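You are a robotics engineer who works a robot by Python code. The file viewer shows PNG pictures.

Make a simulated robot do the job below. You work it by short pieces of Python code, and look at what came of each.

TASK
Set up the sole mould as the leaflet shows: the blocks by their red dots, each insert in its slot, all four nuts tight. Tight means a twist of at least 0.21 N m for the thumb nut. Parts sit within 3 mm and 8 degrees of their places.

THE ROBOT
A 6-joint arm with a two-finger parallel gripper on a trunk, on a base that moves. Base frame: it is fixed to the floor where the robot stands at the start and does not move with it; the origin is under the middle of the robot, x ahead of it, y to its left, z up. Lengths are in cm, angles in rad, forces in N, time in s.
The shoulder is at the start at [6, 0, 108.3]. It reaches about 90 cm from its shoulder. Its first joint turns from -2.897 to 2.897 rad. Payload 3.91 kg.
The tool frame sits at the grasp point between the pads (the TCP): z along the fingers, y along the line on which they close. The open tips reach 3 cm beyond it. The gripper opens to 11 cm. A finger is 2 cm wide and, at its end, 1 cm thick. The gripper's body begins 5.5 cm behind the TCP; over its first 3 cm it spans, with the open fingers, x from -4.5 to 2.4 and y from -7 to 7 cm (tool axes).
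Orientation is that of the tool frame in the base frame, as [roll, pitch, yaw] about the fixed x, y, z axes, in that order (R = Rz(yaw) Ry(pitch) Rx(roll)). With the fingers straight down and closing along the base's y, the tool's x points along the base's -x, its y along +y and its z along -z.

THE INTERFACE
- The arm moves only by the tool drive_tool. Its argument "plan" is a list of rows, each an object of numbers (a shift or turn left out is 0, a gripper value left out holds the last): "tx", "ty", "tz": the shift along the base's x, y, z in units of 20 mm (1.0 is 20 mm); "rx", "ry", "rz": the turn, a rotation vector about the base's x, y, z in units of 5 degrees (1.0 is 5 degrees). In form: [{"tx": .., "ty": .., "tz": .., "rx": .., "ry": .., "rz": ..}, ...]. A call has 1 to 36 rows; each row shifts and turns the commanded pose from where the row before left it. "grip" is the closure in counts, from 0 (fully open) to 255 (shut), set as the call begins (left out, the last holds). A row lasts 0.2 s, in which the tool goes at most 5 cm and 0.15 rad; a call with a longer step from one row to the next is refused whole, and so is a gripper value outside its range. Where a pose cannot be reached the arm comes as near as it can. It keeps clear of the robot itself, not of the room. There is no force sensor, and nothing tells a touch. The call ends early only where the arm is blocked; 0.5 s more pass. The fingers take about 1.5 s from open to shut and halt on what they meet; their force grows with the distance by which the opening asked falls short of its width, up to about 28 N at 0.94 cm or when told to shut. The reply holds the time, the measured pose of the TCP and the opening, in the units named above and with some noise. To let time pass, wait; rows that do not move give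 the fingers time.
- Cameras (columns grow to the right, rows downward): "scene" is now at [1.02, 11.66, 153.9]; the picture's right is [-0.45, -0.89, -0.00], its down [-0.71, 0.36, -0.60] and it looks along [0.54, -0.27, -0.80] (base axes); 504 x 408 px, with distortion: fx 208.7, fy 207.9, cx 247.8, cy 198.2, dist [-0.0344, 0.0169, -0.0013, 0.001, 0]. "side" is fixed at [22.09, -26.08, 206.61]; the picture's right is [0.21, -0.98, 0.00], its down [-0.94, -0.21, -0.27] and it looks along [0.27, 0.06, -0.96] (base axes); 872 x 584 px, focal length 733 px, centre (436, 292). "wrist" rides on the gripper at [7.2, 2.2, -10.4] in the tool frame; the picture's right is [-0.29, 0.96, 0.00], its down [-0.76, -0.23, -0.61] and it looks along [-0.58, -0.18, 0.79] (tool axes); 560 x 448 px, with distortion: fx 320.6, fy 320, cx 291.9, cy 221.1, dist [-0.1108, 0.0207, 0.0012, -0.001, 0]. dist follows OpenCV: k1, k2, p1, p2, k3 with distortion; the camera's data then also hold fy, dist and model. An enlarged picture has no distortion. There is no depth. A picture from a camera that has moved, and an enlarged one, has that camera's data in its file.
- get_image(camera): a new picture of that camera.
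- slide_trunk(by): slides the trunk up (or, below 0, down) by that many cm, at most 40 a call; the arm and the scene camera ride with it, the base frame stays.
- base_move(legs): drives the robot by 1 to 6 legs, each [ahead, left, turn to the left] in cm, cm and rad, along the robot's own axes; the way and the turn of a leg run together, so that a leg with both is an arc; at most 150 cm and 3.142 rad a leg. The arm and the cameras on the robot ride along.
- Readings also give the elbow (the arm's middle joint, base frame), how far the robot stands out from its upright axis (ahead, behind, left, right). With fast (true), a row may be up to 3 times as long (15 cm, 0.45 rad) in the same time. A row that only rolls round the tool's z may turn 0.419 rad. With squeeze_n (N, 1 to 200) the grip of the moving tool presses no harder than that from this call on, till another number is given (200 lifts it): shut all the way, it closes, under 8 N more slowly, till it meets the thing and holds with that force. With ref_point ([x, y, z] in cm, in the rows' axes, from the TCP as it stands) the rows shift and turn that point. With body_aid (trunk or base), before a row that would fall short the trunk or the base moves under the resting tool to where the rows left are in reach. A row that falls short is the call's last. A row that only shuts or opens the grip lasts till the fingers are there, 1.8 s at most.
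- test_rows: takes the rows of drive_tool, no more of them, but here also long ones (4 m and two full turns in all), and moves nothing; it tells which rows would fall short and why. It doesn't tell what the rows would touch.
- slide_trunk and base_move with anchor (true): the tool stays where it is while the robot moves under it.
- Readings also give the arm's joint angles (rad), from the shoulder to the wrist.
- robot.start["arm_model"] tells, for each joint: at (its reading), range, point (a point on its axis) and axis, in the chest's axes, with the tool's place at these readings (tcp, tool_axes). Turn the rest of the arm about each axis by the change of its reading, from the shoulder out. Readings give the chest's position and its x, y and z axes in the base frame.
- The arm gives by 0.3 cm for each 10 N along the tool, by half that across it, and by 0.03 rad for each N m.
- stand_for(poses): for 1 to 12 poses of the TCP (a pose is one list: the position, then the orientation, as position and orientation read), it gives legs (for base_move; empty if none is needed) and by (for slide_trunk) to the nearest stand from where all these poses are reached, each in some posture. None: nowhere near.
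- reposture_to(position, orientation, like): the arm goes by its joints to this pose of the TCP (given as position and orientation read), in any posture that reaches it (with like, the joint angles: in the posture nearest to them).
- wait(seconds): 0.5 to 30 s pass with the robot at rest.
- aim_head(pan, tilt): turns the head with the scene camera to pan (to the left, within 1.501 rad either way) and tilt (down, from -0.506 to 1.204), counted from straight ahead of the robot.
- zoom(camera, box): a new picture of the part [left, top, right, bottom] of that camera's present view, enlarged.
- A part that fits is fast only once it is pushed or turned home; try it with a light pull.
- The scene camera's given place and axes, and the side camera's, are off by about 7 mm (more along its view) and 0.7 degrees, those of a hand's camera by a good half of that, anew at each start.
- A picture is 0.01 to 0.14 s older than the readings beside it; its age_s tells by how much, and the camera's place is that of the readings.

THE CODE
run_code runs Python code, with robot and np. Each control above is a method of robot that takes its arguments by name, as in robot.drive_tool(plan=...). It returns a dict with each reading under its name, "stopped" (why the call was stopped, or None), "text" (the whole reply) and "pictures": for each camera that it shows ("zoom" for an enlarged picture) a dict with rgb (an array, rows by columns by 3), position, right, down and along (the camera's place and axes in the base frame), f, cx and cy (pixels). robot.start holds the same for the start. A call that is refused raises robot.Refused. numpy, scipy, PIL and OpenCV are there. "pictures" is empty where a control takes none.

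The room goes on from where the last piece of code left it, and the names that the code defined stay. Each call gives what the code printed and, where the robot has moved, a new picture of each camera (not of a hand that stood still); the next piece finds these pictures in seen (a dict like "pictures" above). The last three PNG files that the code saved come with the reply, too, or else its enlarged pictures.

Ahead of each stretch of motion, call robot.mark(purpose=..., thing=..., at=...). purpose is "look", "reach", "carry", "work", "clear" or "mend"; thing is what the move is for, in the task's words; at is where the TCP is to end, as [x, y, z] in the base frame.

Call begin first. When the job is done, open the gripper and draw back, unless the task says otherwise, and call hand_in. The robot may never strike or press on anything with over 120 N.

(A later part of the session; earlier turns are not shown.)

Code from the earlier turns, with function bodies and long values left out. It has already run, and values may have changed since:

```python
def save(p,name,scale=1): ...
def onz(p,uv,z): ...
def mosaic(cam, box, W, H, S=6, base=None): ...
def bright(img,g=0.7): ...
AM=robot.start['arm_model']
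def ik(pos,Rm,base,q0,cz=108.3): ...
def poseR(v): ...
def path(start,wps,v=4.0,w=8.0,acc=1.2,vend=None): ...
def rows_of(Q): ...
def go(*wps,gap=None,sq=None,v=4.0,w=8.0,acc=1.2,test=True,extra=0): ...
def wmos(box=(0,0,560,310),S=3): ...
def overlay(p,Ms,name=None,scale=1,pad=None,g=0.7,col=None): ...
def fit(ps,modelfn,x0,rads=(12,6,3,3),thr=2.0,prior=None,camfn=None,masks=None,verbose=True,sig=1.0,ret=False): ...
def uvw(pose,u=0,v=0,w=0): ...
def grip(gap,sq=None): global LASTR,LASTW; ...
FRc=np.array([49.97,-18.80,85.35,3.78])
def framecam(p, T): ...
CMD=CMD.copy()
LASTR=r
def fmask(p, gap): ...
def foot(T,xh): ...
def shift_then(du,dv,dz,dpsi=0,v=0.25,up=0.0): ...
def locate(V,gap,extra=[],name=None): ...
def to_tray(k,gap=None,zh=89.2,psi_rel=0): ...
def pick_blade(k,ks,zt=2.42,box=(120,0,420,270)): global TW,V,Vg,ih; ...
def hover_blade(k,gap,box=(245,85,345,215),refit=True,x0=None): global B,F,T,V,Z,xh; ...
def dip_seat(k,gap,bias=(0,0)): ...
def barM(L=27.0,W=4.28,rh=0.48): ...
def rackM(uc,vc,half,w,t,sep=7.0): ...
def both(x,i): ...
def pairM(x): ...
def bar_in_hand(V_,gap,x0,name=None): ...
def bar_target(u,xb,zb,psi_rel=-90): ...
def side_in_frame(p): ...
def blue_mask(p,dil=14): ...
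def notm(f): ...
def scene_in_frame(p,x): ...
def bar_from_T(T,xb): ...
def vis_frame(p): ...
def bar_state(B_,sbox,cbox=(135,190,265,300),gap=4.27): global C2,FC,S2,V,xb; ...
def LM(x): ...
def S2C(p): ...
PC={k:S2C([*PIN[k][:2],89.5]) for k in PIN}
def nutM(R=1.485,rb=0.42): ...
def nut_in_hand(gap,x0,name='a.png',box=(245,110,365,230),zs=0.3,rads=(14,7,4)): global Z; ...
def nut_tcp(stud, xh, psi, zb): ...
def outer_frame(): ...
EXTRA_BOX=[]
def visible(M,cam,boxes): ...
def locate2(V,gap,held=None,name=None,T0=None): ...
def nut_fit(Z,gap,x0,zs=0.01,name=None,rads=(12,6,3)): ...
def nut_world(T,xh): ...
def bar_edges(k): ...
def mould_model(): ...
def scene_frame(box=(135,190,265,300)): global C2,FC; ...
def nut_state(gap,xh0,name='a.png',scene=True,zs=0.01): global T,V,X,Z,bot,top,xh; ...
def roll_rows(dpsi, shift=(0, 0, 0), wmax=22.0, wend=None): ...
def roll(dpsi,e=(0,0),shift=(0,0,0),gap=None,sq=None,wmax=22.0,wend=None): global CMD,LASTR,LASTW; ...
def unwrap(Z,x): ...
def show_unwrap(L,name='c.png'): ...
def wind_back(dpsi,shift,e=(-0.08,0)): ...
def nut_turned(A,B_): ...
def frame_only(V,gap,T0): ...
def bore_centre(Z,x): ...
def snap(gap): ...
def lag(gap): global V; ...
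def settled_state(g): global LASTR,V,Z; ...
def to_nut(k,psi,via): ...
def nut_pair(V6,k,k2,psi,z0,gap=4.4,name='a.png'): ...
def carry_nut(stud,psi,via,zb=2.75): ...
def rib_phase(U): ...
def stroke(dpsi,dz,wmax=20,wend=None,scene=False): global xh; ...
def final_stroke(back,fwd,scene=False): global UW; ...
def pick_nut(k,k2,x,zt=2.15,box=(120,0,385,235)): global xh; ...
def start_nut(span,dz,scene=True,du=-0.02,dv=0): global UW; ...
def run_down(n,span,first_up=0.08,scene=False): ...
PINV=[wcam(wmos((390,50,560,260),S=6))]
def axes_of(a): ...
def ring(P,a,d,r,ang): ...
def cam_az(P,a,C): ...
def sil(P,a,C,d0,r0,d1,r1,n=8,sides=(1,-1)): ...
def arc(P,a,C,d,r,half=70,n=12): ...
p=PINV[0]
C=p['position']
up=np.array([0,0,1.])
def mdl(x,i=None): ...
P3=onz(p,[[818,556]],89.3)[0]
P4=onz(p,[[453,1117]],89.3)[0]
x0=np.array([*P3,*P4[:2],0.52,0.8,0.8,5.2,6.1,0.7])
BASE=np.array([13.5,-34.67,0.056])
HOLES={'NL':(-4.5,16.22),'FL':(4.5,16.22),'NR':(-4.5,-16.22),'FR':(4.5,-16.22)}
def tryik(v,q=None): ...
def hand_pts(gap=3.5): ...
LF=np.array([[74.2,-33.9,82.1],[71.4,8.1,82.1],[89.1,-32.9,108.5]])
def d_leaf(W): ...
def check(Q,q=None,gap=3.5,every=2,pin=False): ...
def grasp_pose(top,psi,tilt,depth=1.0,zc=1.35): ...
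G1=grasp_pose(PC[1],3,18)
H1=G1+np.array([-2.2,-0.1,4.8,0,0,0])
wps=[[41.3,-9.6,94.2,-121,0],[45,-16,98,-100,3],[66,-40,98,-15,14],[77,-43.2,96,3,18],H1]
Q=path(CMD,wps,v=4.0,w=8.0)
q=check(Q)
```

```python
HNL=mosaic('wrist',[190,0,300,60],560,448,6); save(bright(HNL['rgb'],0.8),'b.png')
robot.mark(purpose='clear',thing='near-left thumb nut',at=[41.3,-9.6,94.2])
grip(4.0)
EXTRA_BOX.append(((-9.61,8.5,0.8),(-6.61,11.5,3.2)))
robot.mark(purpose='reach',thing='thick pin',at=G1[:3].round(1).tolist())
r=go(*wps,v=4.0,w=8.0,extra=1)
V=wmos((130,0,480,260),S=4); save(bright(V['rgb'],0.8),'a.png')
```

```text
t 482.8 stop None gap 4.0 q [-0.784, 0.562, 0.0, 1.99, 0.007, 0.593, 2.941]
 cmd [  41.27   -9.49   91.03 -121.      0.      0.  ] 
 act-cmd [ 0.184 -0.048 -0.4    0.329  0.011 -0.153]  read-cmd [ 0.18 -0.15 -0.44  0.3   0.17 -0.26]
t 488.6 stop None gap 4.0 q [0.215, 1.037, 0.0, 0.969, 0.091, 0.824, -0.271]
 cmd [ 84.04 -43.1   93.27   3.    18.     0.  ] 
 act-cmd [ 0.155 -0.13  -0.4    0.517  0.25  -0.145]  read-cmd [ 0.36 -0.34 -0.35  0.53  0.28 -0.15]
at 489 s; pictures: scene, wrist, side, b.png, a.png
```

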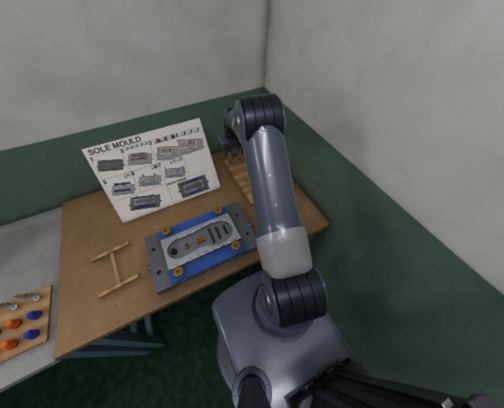

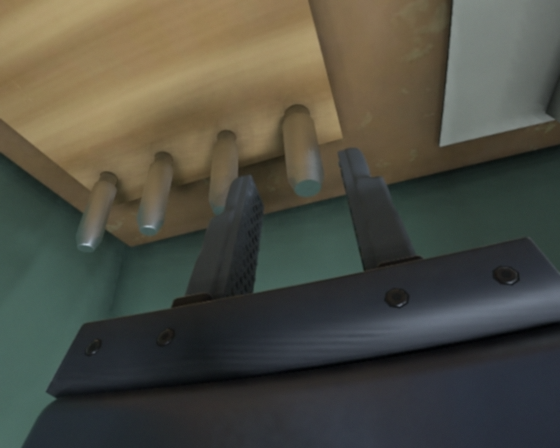

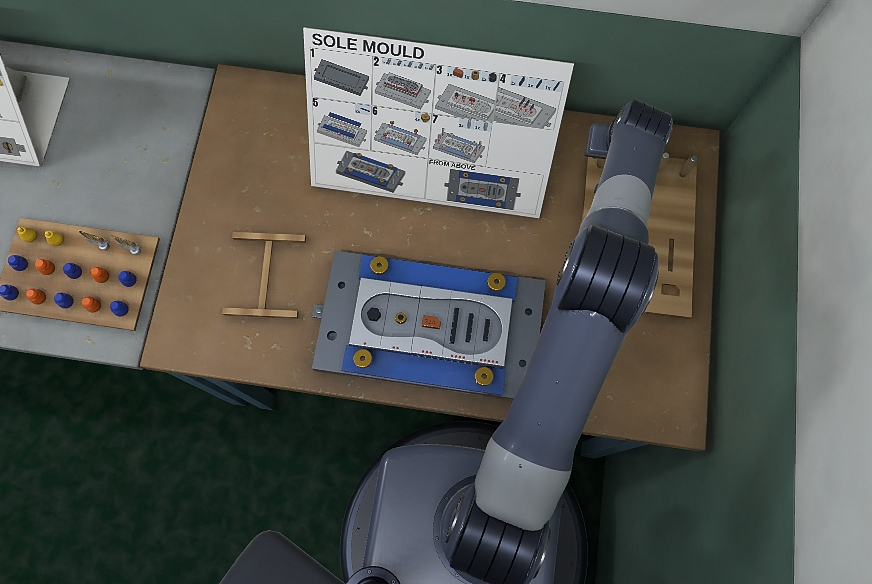

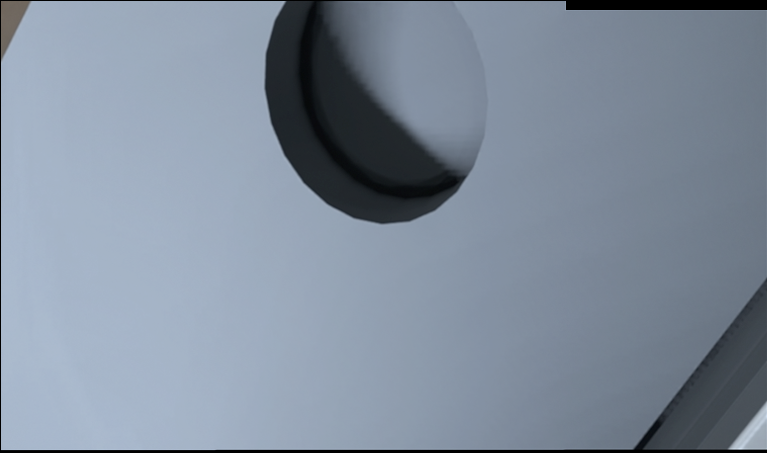

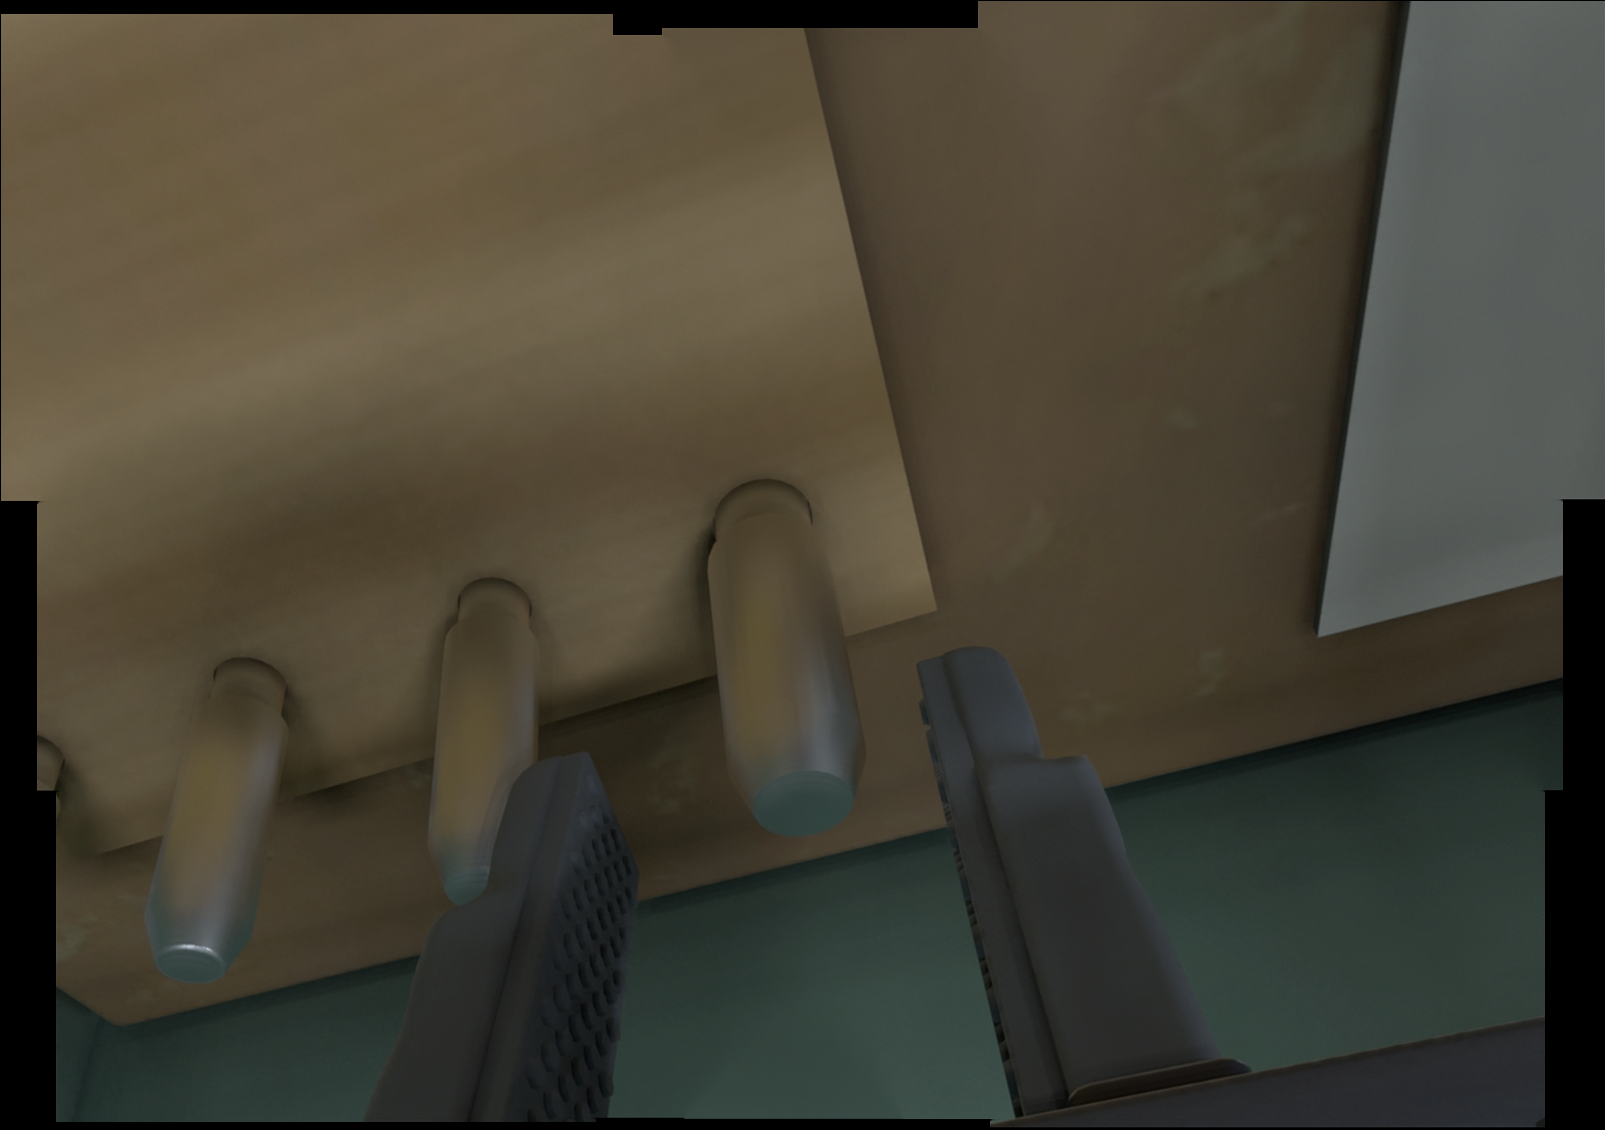

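```python
V=wmos((60,85,350,265),S=5); PV1=V; PV1T=CMD.copy()
LS=5.2
def pin_model(P,a,C,R,L=None,ls=None,hole=None,taper=True):
    ls=LS if ls is None else ls; rt=R-0.29
    out=[ring(P,a,0,rt,np.linspace(0,2*np.pi,20,endpoint=False)),sil(P,a,C,0.8,R,ls,R,18),arc(P,a,C,ls,R,75,10)]
    if taper: out.append(sil(P,a,C,0,rt,0.8,R,5))
    if hole is not None: out.append(arc(P,a,C,hole,R-0.15,80,14))
    if L is not None: out+=[sil(P,a,C,ls+0.3,R-0.2,L-0.25,R-0.2,6)]
    return np.vstack(out)
RP={1:1.0,2:0.8,3:0.8,4:0.8}
def camx(p,x): 
    T=PV1T.copy(); T[4]+=x[4]; T[5]+=x[5]; return framecam(p,T)
def mdl(x):
    C=camx(V,x)['position']; d=np.array([np.sin(np.radians(x[3])),-np.cos(np.radians(x[3])),0])
    return np.vstack([pin_model(x[:3]+5*(k-1)*d,up,C,RP[k],hole=x[6],ls=x[7]) for k in (1,2,3,4)])
x0=np.array([*(PC[1]+[0,0.1,0.3]),4.5,0.2,-0.1,6.25,5.2])
mk=fmask(V,4.0)
x=fit(V,mdl,x0,rads=(20,12,7,4,3),thr=0.6,camfn=camx,masks=[mk],prior=lambda x:np.array([(x[4]-0.2)/0.3,(x[5]+0.1)/0.3]))
overlay(camx(V,x),[mdl(x)],'a.png'); XP=x; print(x[:3]-PC[1])
```

```text
fit [ 86.456 -42.863  89.784   4.24    0.355  -0.376   6.298   5.185] n [312] med 0.43
[-0.1960205   0.11924073  0.31712793]
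at 489 s; pictures: a.png
```

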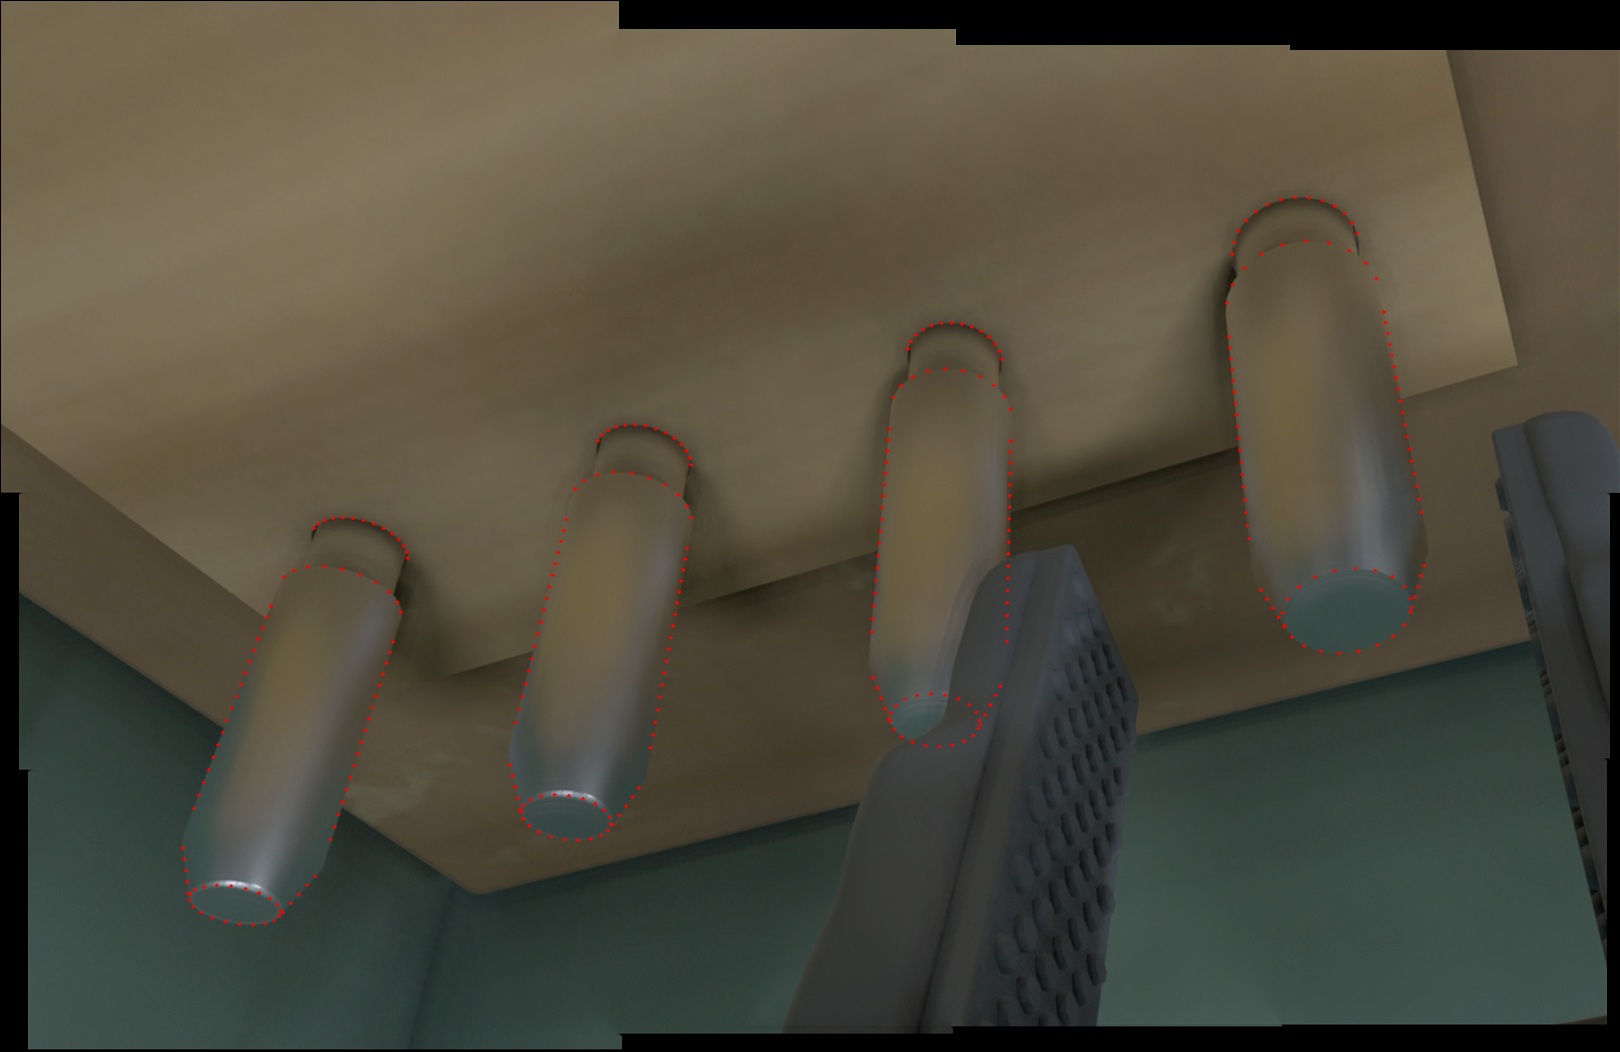

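```python
dROW=np.array([np.sin(np.radians(4.6)),-np.cos(np.radians(4.6)),0])
PC2={k:XP[:3]+5*(k-1)*dROW for k in (1,2,3,4)}
G1=grasp_pose(PC2[1],3,18)+np.array([0,0,0.0,0,0,0])
r=go(G1,gap=3.2,v=2.0,acc=0.7,extra=1)
def tilt_cam(p,tilt): return framecam(p,np.array([0,0,0,0,tilt,0.]))
def adir(a,b): v=np.array([np.tan(np.radians(a)),np.tan(np.radians(b)),1]); return v/np.linalg.norm(v)
def pin_fit(V,gap,R,tilt,x0,hole=None,L=None,held=False,rads=(25,14,8,4,3),name='a.png',extra=None):
    cam=tilt_cam(V,tilt); C=cam['position']; mk=fmask(V,gap)
    def m(x): return pin_model(x[:3],adir(x[3],x[4]),C,R,hole=hole,L=L)
    if held: pr=lambda x:np.array([(x[1]-np.tan(np.radians(x[4]))*2.5)/0.03,x[4]/0.2])
    else: pr=lambda x:np.array([(x[3]-x0[3])/0.5,(x[4]-x0[4])/0.5])
    x=fit(cam,m,x0,rads=rads,thr=0.6,masks=[mk],prior=pr)
    if name: overlay(cam,[m(x)],name)
    return x
V=wmos((215,40,385,270),S=5)
xp=pin_fit(V,r['finger_gap'],1.0,18,np.array([0.417,0,1.0,0,0]),hole=6.3)
```

```text
t 490.0 stop None gap 3.22 q [0.204, 1.159, 0.0, 0.876, 0.087, 0.796, -0.262]
 cmd [ 86.04 -42.88  88.78   3.    18.     0.  ] 
 act-cmd [ 0.124  0.017 -0.401  0.488  0.051 -0.18 ]  read-cmd [ 0.16 -0.12 -0.42  0.53  0.22 -0.21]
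  fit [ 0.475 -0.125  1.131  0.004 -0.296] n [89] med 0.43
at 490 s; pictures: scene, wrist, side, a.png
```

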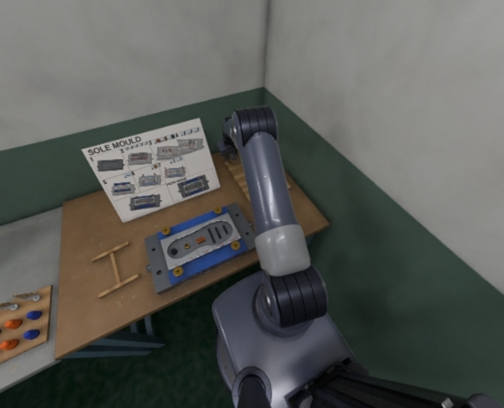

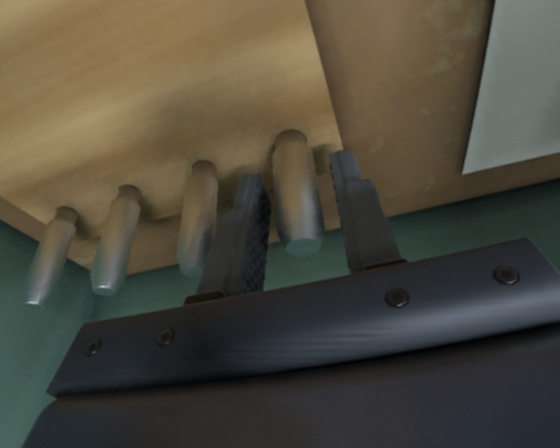

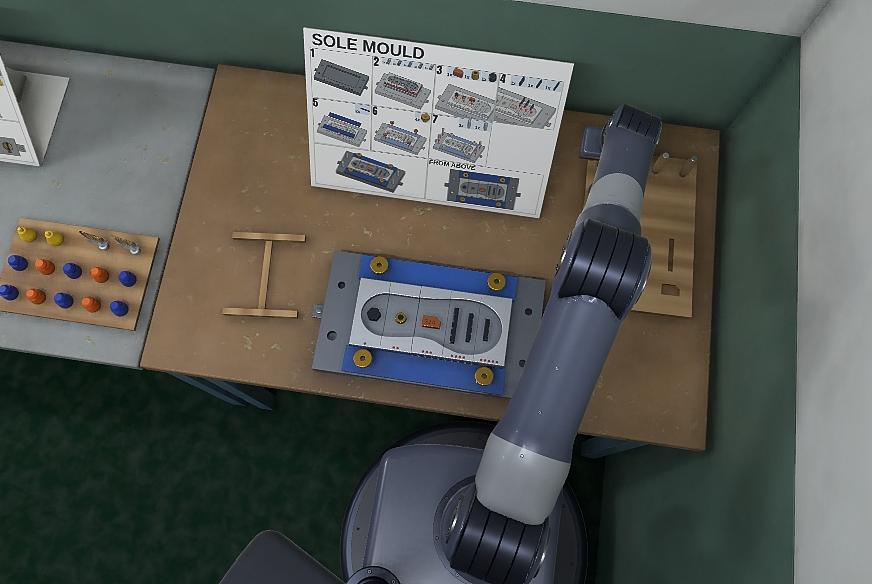

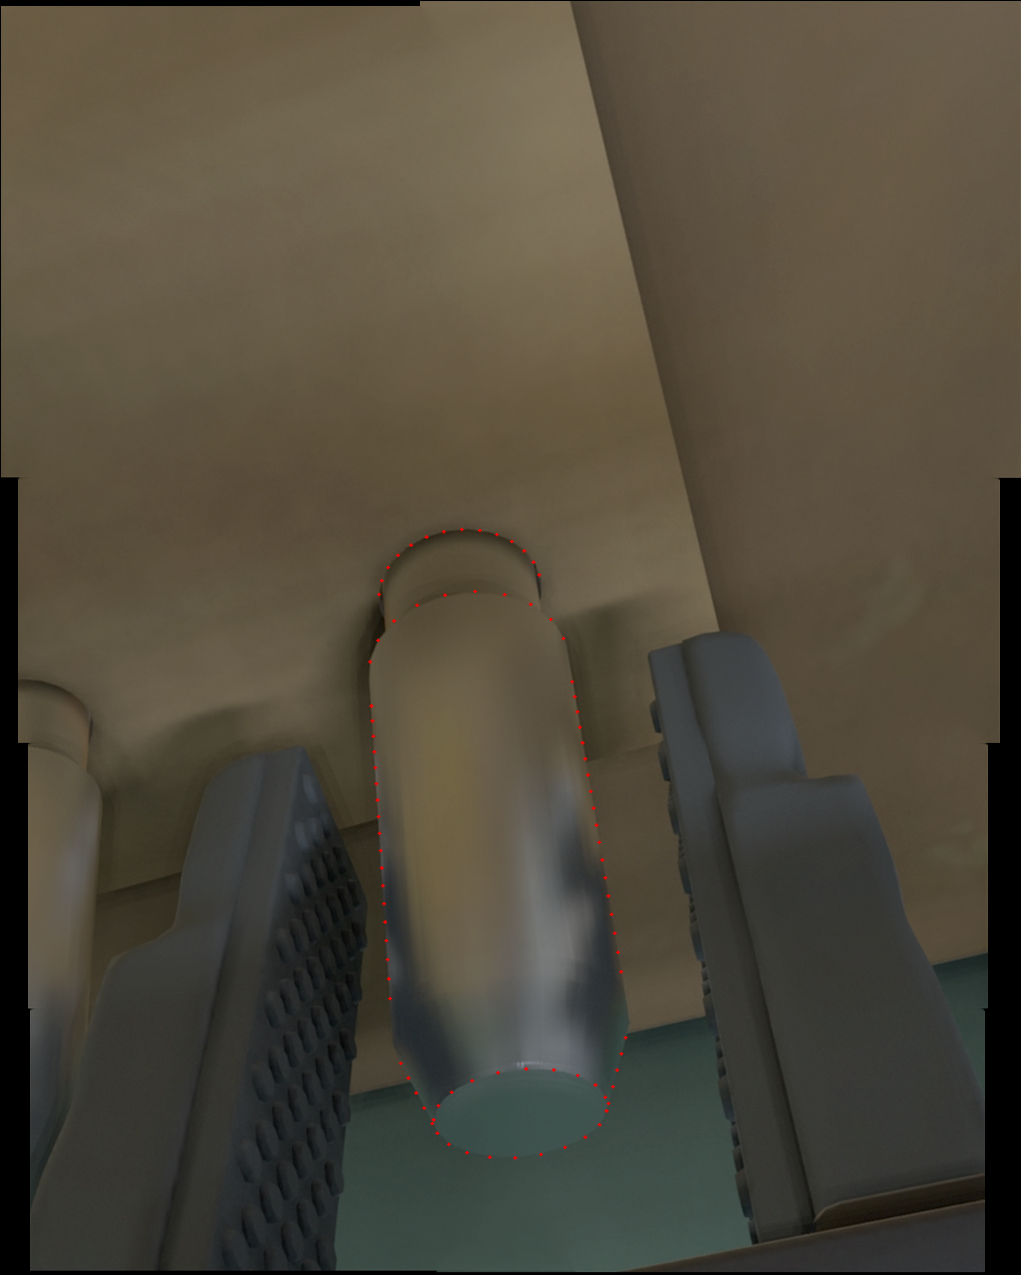

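```python
r=go(CMD+np.array([0.0,-0.1,0,0,0,0]),gap=0,sq=200,extra=3)
V=wmos((20,110,350,320),S=5); PV2=V; PV2T=CMD.copy()
def row_fit(V,gap,tilt,ks,k0,x0,psi,name='a.png'):
    # pins ks in level hand axes; x: top of k0, row angle, camera tilt and roll errors, lean of k0 (2), offset of k0 (2)
    def cam(p,x): return framecam(p,np.array([0,0,0,0,tilt+x[4],x[5]]))
    def m(x):
        C=cam(V,x)['position']; d=np.array([np.sin(np.radians(x[3])),-np.cos(np.radians(x[3])),0]); out=[]
        for k in ks:
            P=x[:3]+5*(k-k0)*d
            if k!=k0: out.append(pin_model(P,up,C,RP[k],hole=6.3))
            else:
                a=adir(x[6],x[7]); out+=[pin_model(P+[x[8],x[9],0],a,C,RP[k]),arc(P,up,C,6.3,RP[k]-0.15,80,14)]
        return np.vstack(out)
    x=fit(V,m,np.array([*x0,4.6-psi,0.2,-0.2,0,0,0,0]),rads=(20,12,7,4,3),thr=0.6,camfn=cam,masks=[fmask(V,gap)],prior=lambda x:np.array([(x[4]-0.2)/0.3,(x[5]+0.2)/0.3,x[6]/1.5,x[7]/1.5,x[8]/0.15,x[9]/0.15]))
    overlay(cam(V,x),[m(x)],name); return x
xr=row_fit(V,r['finger_gap'],18,(1,2,3,4),1,[0.45,0,1.1],3)
V=wmos((225,100,365,270),S=6)
xp=pin_fit(V,r['finger_gap'],1.0,18,np.array([0.45,0,1.1,0,0]),held=True,name='b.png')
```

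```text
t 490.9 stop None gap 1.99 q [0.208, 1.162, 0.0, 0.869, 0.089, 0.803, -0.264]
 cmd [ 86.04 -42.98  88.78   3.    18.     0.  ] 
 act-cmd [ 0.096  0.058 -0.37   0.518 -0.016  0.018]  read-cmd [ 0.24 -0.21 -0.48  0.53  0.16 -0.21]
  fit [ 0.471 -0.002  1.1    1.2    0.2   -0.297 -0.093  0.263  0.023 -0.012] n [300] med 0.46
  fit [ 0.531 -0.024  1.077  0.338 -0.061] n [44] med 0.49
at 491 s; pictures: scene, wrist, side, a.png, b.png
```

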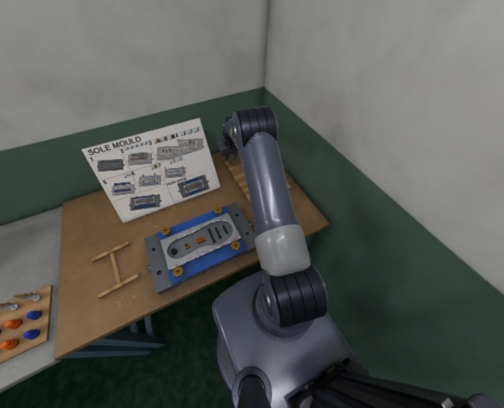

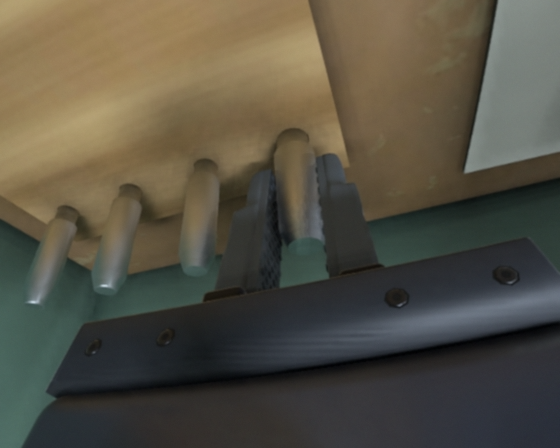

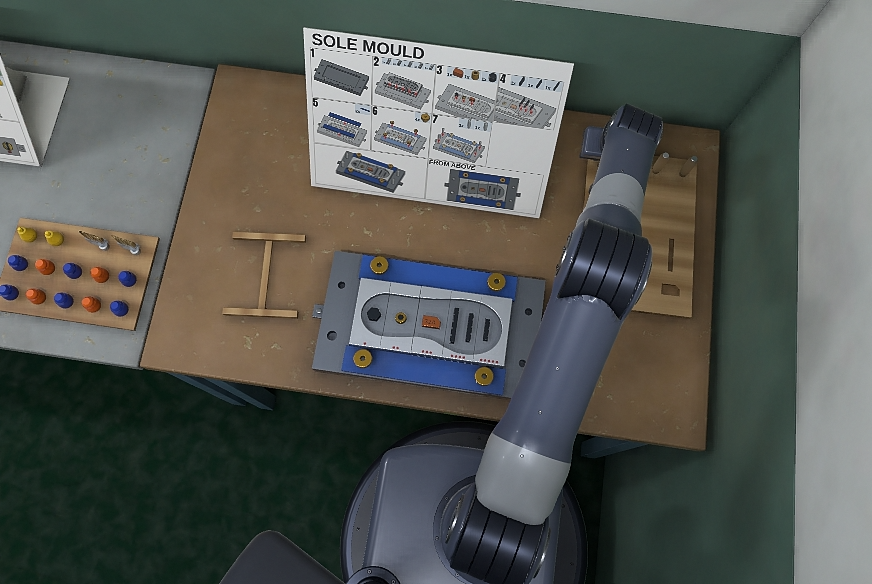

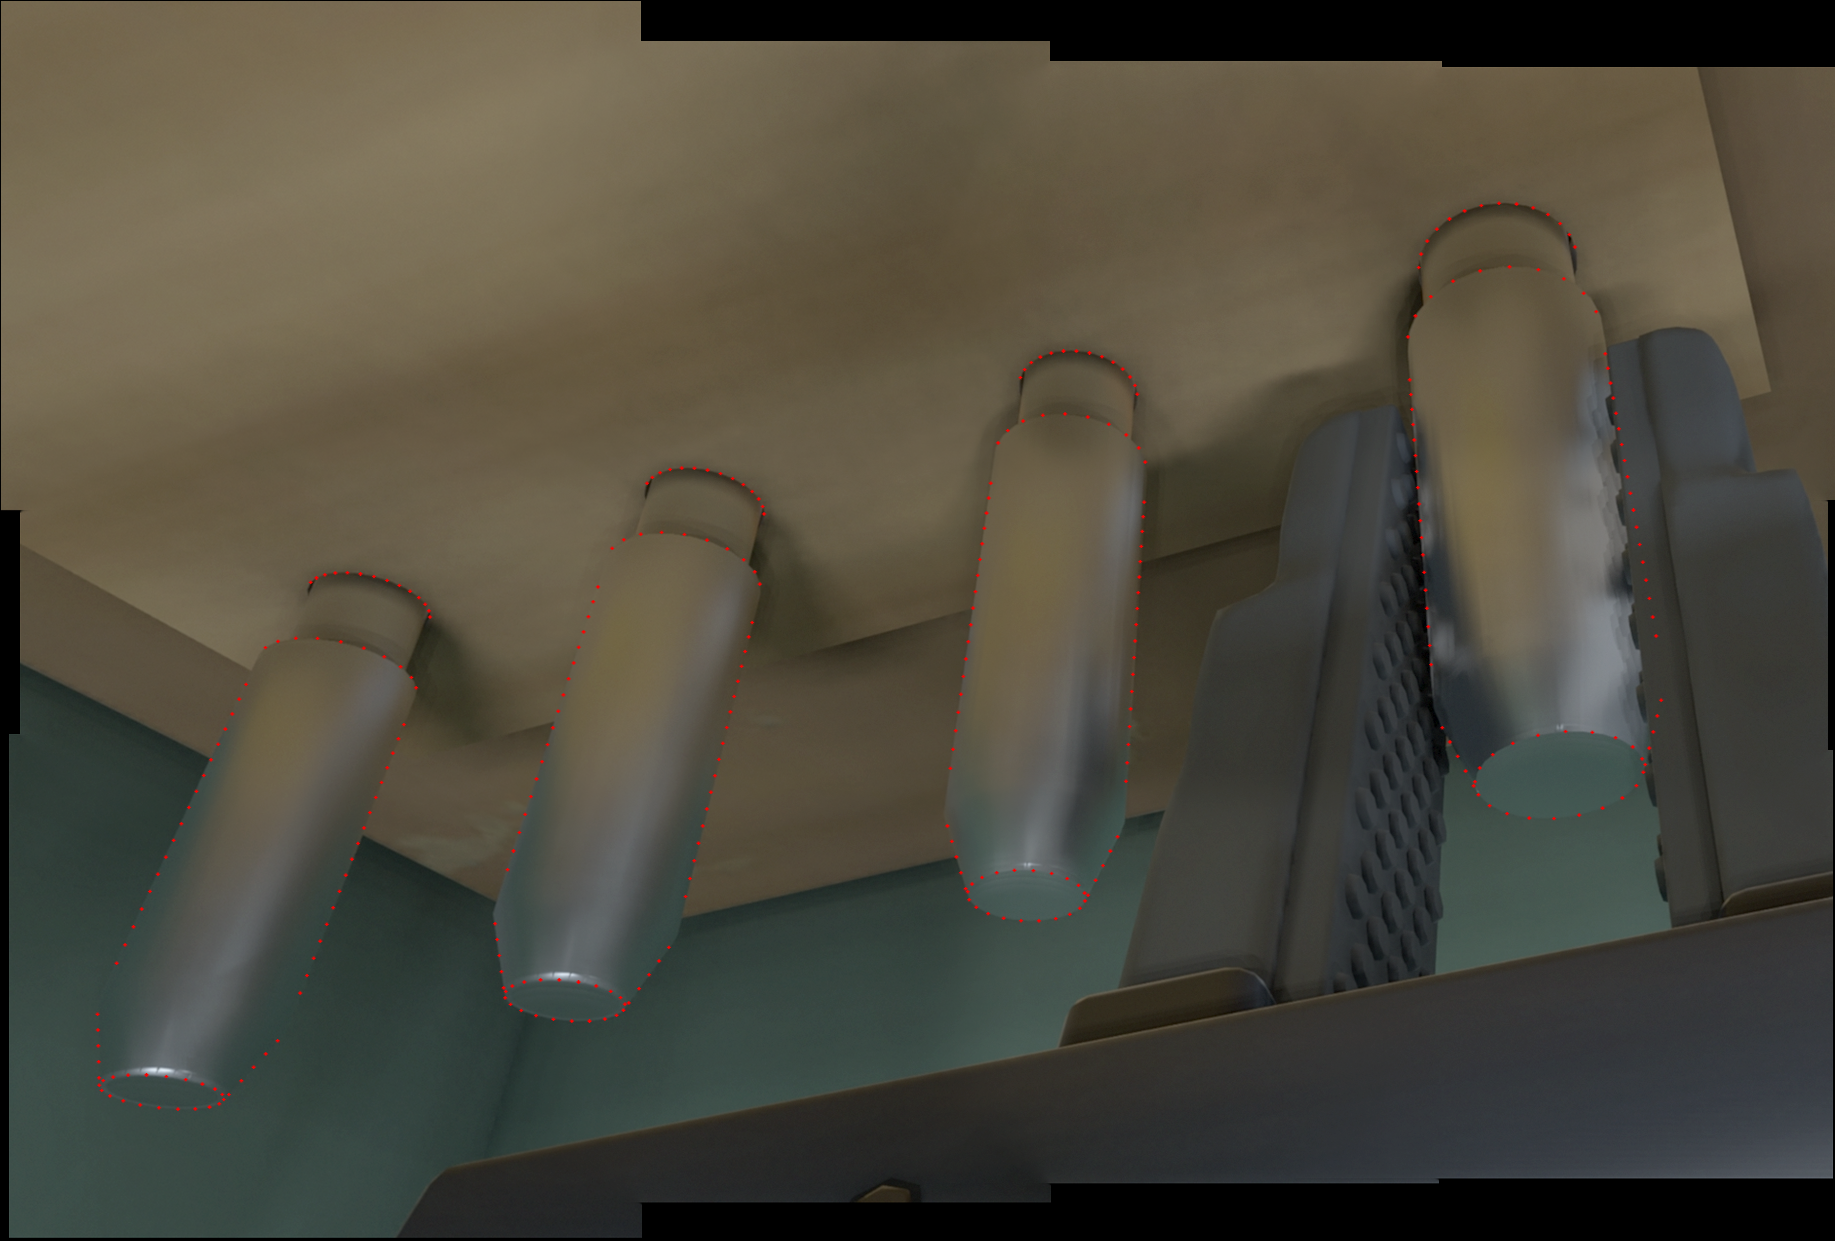

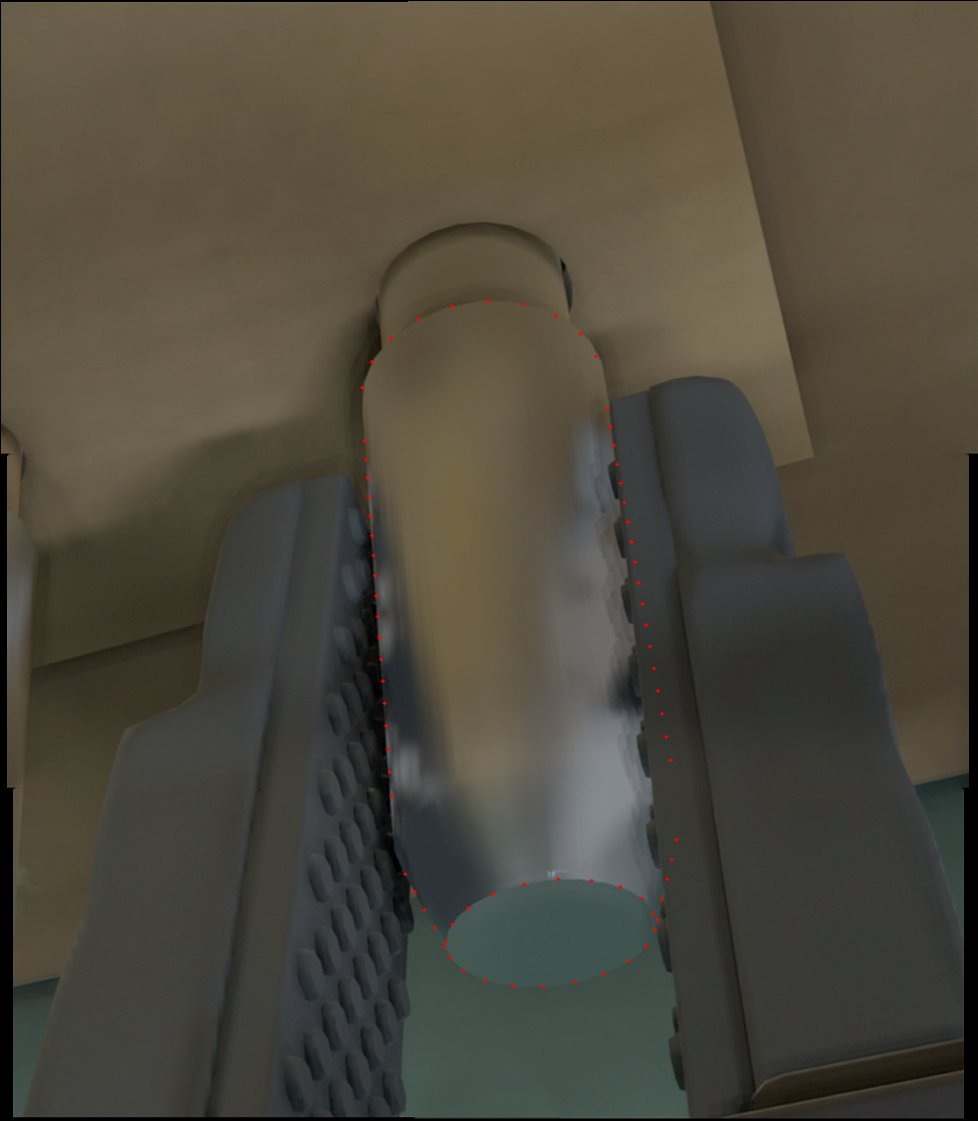

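```python
def hand_pin(x,tilt,rl=0.0):
    Rm=poseR([0,0,0,0,tilt,rl]); return Rm.T@np.array(x[:3]),Rm.T@adir(x[3],x[4])
PT,PA=hand_pin([xr[0]+xr[8],xr[1]+xr[9],xr[2],xr[6],xr[7]],18+xr[4],xr[5]); print(PT,PA)
def over_hole(k,h,psi,tilt,L=7.3):
    Rm=poseR([0,0,0,psi,tilt,0]); b=Rm@(PT-L*PA); return np.array([*(uvw(FRc,*HOLES[k],h)-b),psi,tilt,0])
T1=over_hole('NL',0.8,-5,18); print(T1)
c=CMD.copy()
wps=[c+[0,0,1.6,0,0,0],c+[-1.2,-0.1,4.5,0,0,0],[74,-43,96,3,18],[62,-33,97,1,18],[48,-10,96.8,-4,18],T1+[0.3,-0.6,2.2,0,0,0],T1]
Q=path(CMD,wps,v=3.6,w=8.0,acc=0.8); print(len(Q)); q=check(Q,pin=True,gap=2)
print(Q[:6].round(2),Q[-6:].round(2))
```

```text
[-0.81255644 -0.01907562 -0.89041887] [-0.31078334 -0.00033826 -0.95048072]
[43.92969529 -2.85321851 92.35205457 -5.         18.          0.        ]
25
0 [ 86.  -43.   88.8   3.   18.    0. ] [ 0.2   1.15  0.    0.88  0.09  0.81 -0.25] dq 0.01 e 0.0 leaf 2.8 wall 16.6
2 [ 86.  -43.   90.4   3.   18.    0. ] [ 0.2   1.13  0.    0.88  0.08  0.83 -0.25] dq 0.02 e 0.0 leaf 2.8 wall 16.6
4 [ 83.6 -43.1  94.    3.   18.    0. ] [ 0.21  1.01  0.    1.    0.09  0.83 -0.26] dq 0.1 e 0.0 leaf 2.9 wall 16.7
6 [ 76.7 -43.   95.6   3.   18.    0. ] [ 0.23  0.82  0.    1.3   0.11  0.72 -0.3 ] dq 0.15 e 0.0 leaf 6.4 wall 17.1
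8 [ 70.  -41.4  96.5   2.7  18.    0. ] [ 0.22  0.66  0.    1.57  0.12  0.61 -0.3 ] dq 0.13 e 0.0 leaf 9.8 wall 19.1
10 [ 64.9 -36.4  96.9   1.7  18.    0. ] [ 0.12  0.54  0.    1.76  0.06  0.53 -0.13] dq 0.1 e 0.0 leaf 12.5 wall 24.4
12 [ 60.4 -31.   97.    0.6  18.    0. ] [-0.04  0.45  0.    1.91 -0.06  0.47  0.13] dq 0.14 e 0.0 leaf 16.1 wall 30.1
14 [ 56.4 -25.   97.   -0.8  18.    0. ] [-0.24  0.39  0.    2.   -0.21  0.46  0.49] dq 0.19 e 0.0 leaf 19.2 wall 36.2
16 [ 52.9 -18.8  96.9  -2.2  18.    0. ] [-0.47  0.38  0.    2.02 -0.35  0.5   0.85] dq 0.18 e 0.0 leaf 21.9 wall 42.6
18 [ 49.5 -12.6  96.9  -3.5  18.    0. ] [-0.7   0.4   0.    1.98 -0.43  0.57  1.15] dq 0.14 e 0.0 leaf 24.4 wall 49.1
20 [46.  -6.5 96.2 -4.6 18.   0. ] [-0.9   0.47  0.    1.91 -0.46  0.65  1.38] dq 0.11 e 0.0 leaf 26.8 wall 55.3
22 [44.1 -3.1 93.9 -5.  18.   0. ] [-0.99  0.56  0.    1.87 -0.49  0.64  1.52] dq 0.06 e 0.0 leaf 27.5 wall 58.8
24 [43.9 -2.9 92.4 -5.  18.   0. ] [-1.    0.6   0.    1.87 -0.52  0.6   1.56] dq 0.01 e 0.0 leaf 27.1 wall 59.1
[[ 86.04 -42.98  88.78   3.    18.     0.  ]
 [ 86.04 -42.98  89.18   3.    18.     0.  ]
 [ 86.04 -42.98  90.36   3.    18.     0.  ]
 [ 85.53 -43.05  92.24   3.    18.     0.  ]
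 [ 83.56 -43.08  94.04   3.    18.     0.  ]
 [ 80.24 -43.06  95.     3.    18.     0.  ]] [[47.69 -9.47 96.77 -4.09 18.    0.  ]
 [45.97 -6.53 96.22 -4.59 18.    0.  ]
 [44.69 -4.29 95.28 -4.92 18.    0.  ]
 [44.07 -3.14 93.88 -5.   18.    0.  ]
 [43.94 -2.88 92.74 -5.   18.    0.  ]
 [43.93 -2.85 92.35 -5.   18.    0.  ]]
at 491 s; pictures: none, as the robot has not moved
```

```python
robot.mark(purpose='carry',thing='thick pin',at=(T1[:3]-[0,0,2.9]).round(1).tolist())
r=go(*wps,v=3.6,w=8.0,acc=0.8,extra=2)
V=wmos((0,0,560,310),S=3.2)
def pin_hull(L=7.5,R=1.15): 
    return np.vstack([ring(PT,PA,d,R,np.linspace(0,6.28,12))[:,:3] for d in(-0.1,L)])
Tt=locate2(V,r['finger_gap'],pin_hull(),'a.png')
Z=wmos((225,60,365,270),S=6); save(bright(Z['rgb'],0.8),'b.png')
```

```text
t 496.8 stop None gap 1.99 q [-0.995, 0.611, 0.0, 1.871, -0.539, 0.593, 1.573]
 cmd [43.93 -2.85 92.35 -5.   18.    0.  ] 
 act-cmd [ 0.173 -0.208 -0.43   0.478  0.271 -0.466]  read-cmd [ 0.16 -0.3  -0.55  0.44  0.22 -0.44]
  tool [-4.978 16.273  6.684 -8.169 18.5   -0.612] inliers 330 of 424  true-cmd [-0.002 -0.037 -0.318  0.611  0.5   -0.612]
at 497 s; pictures: scene, wrist, side, a.png, b.png
```

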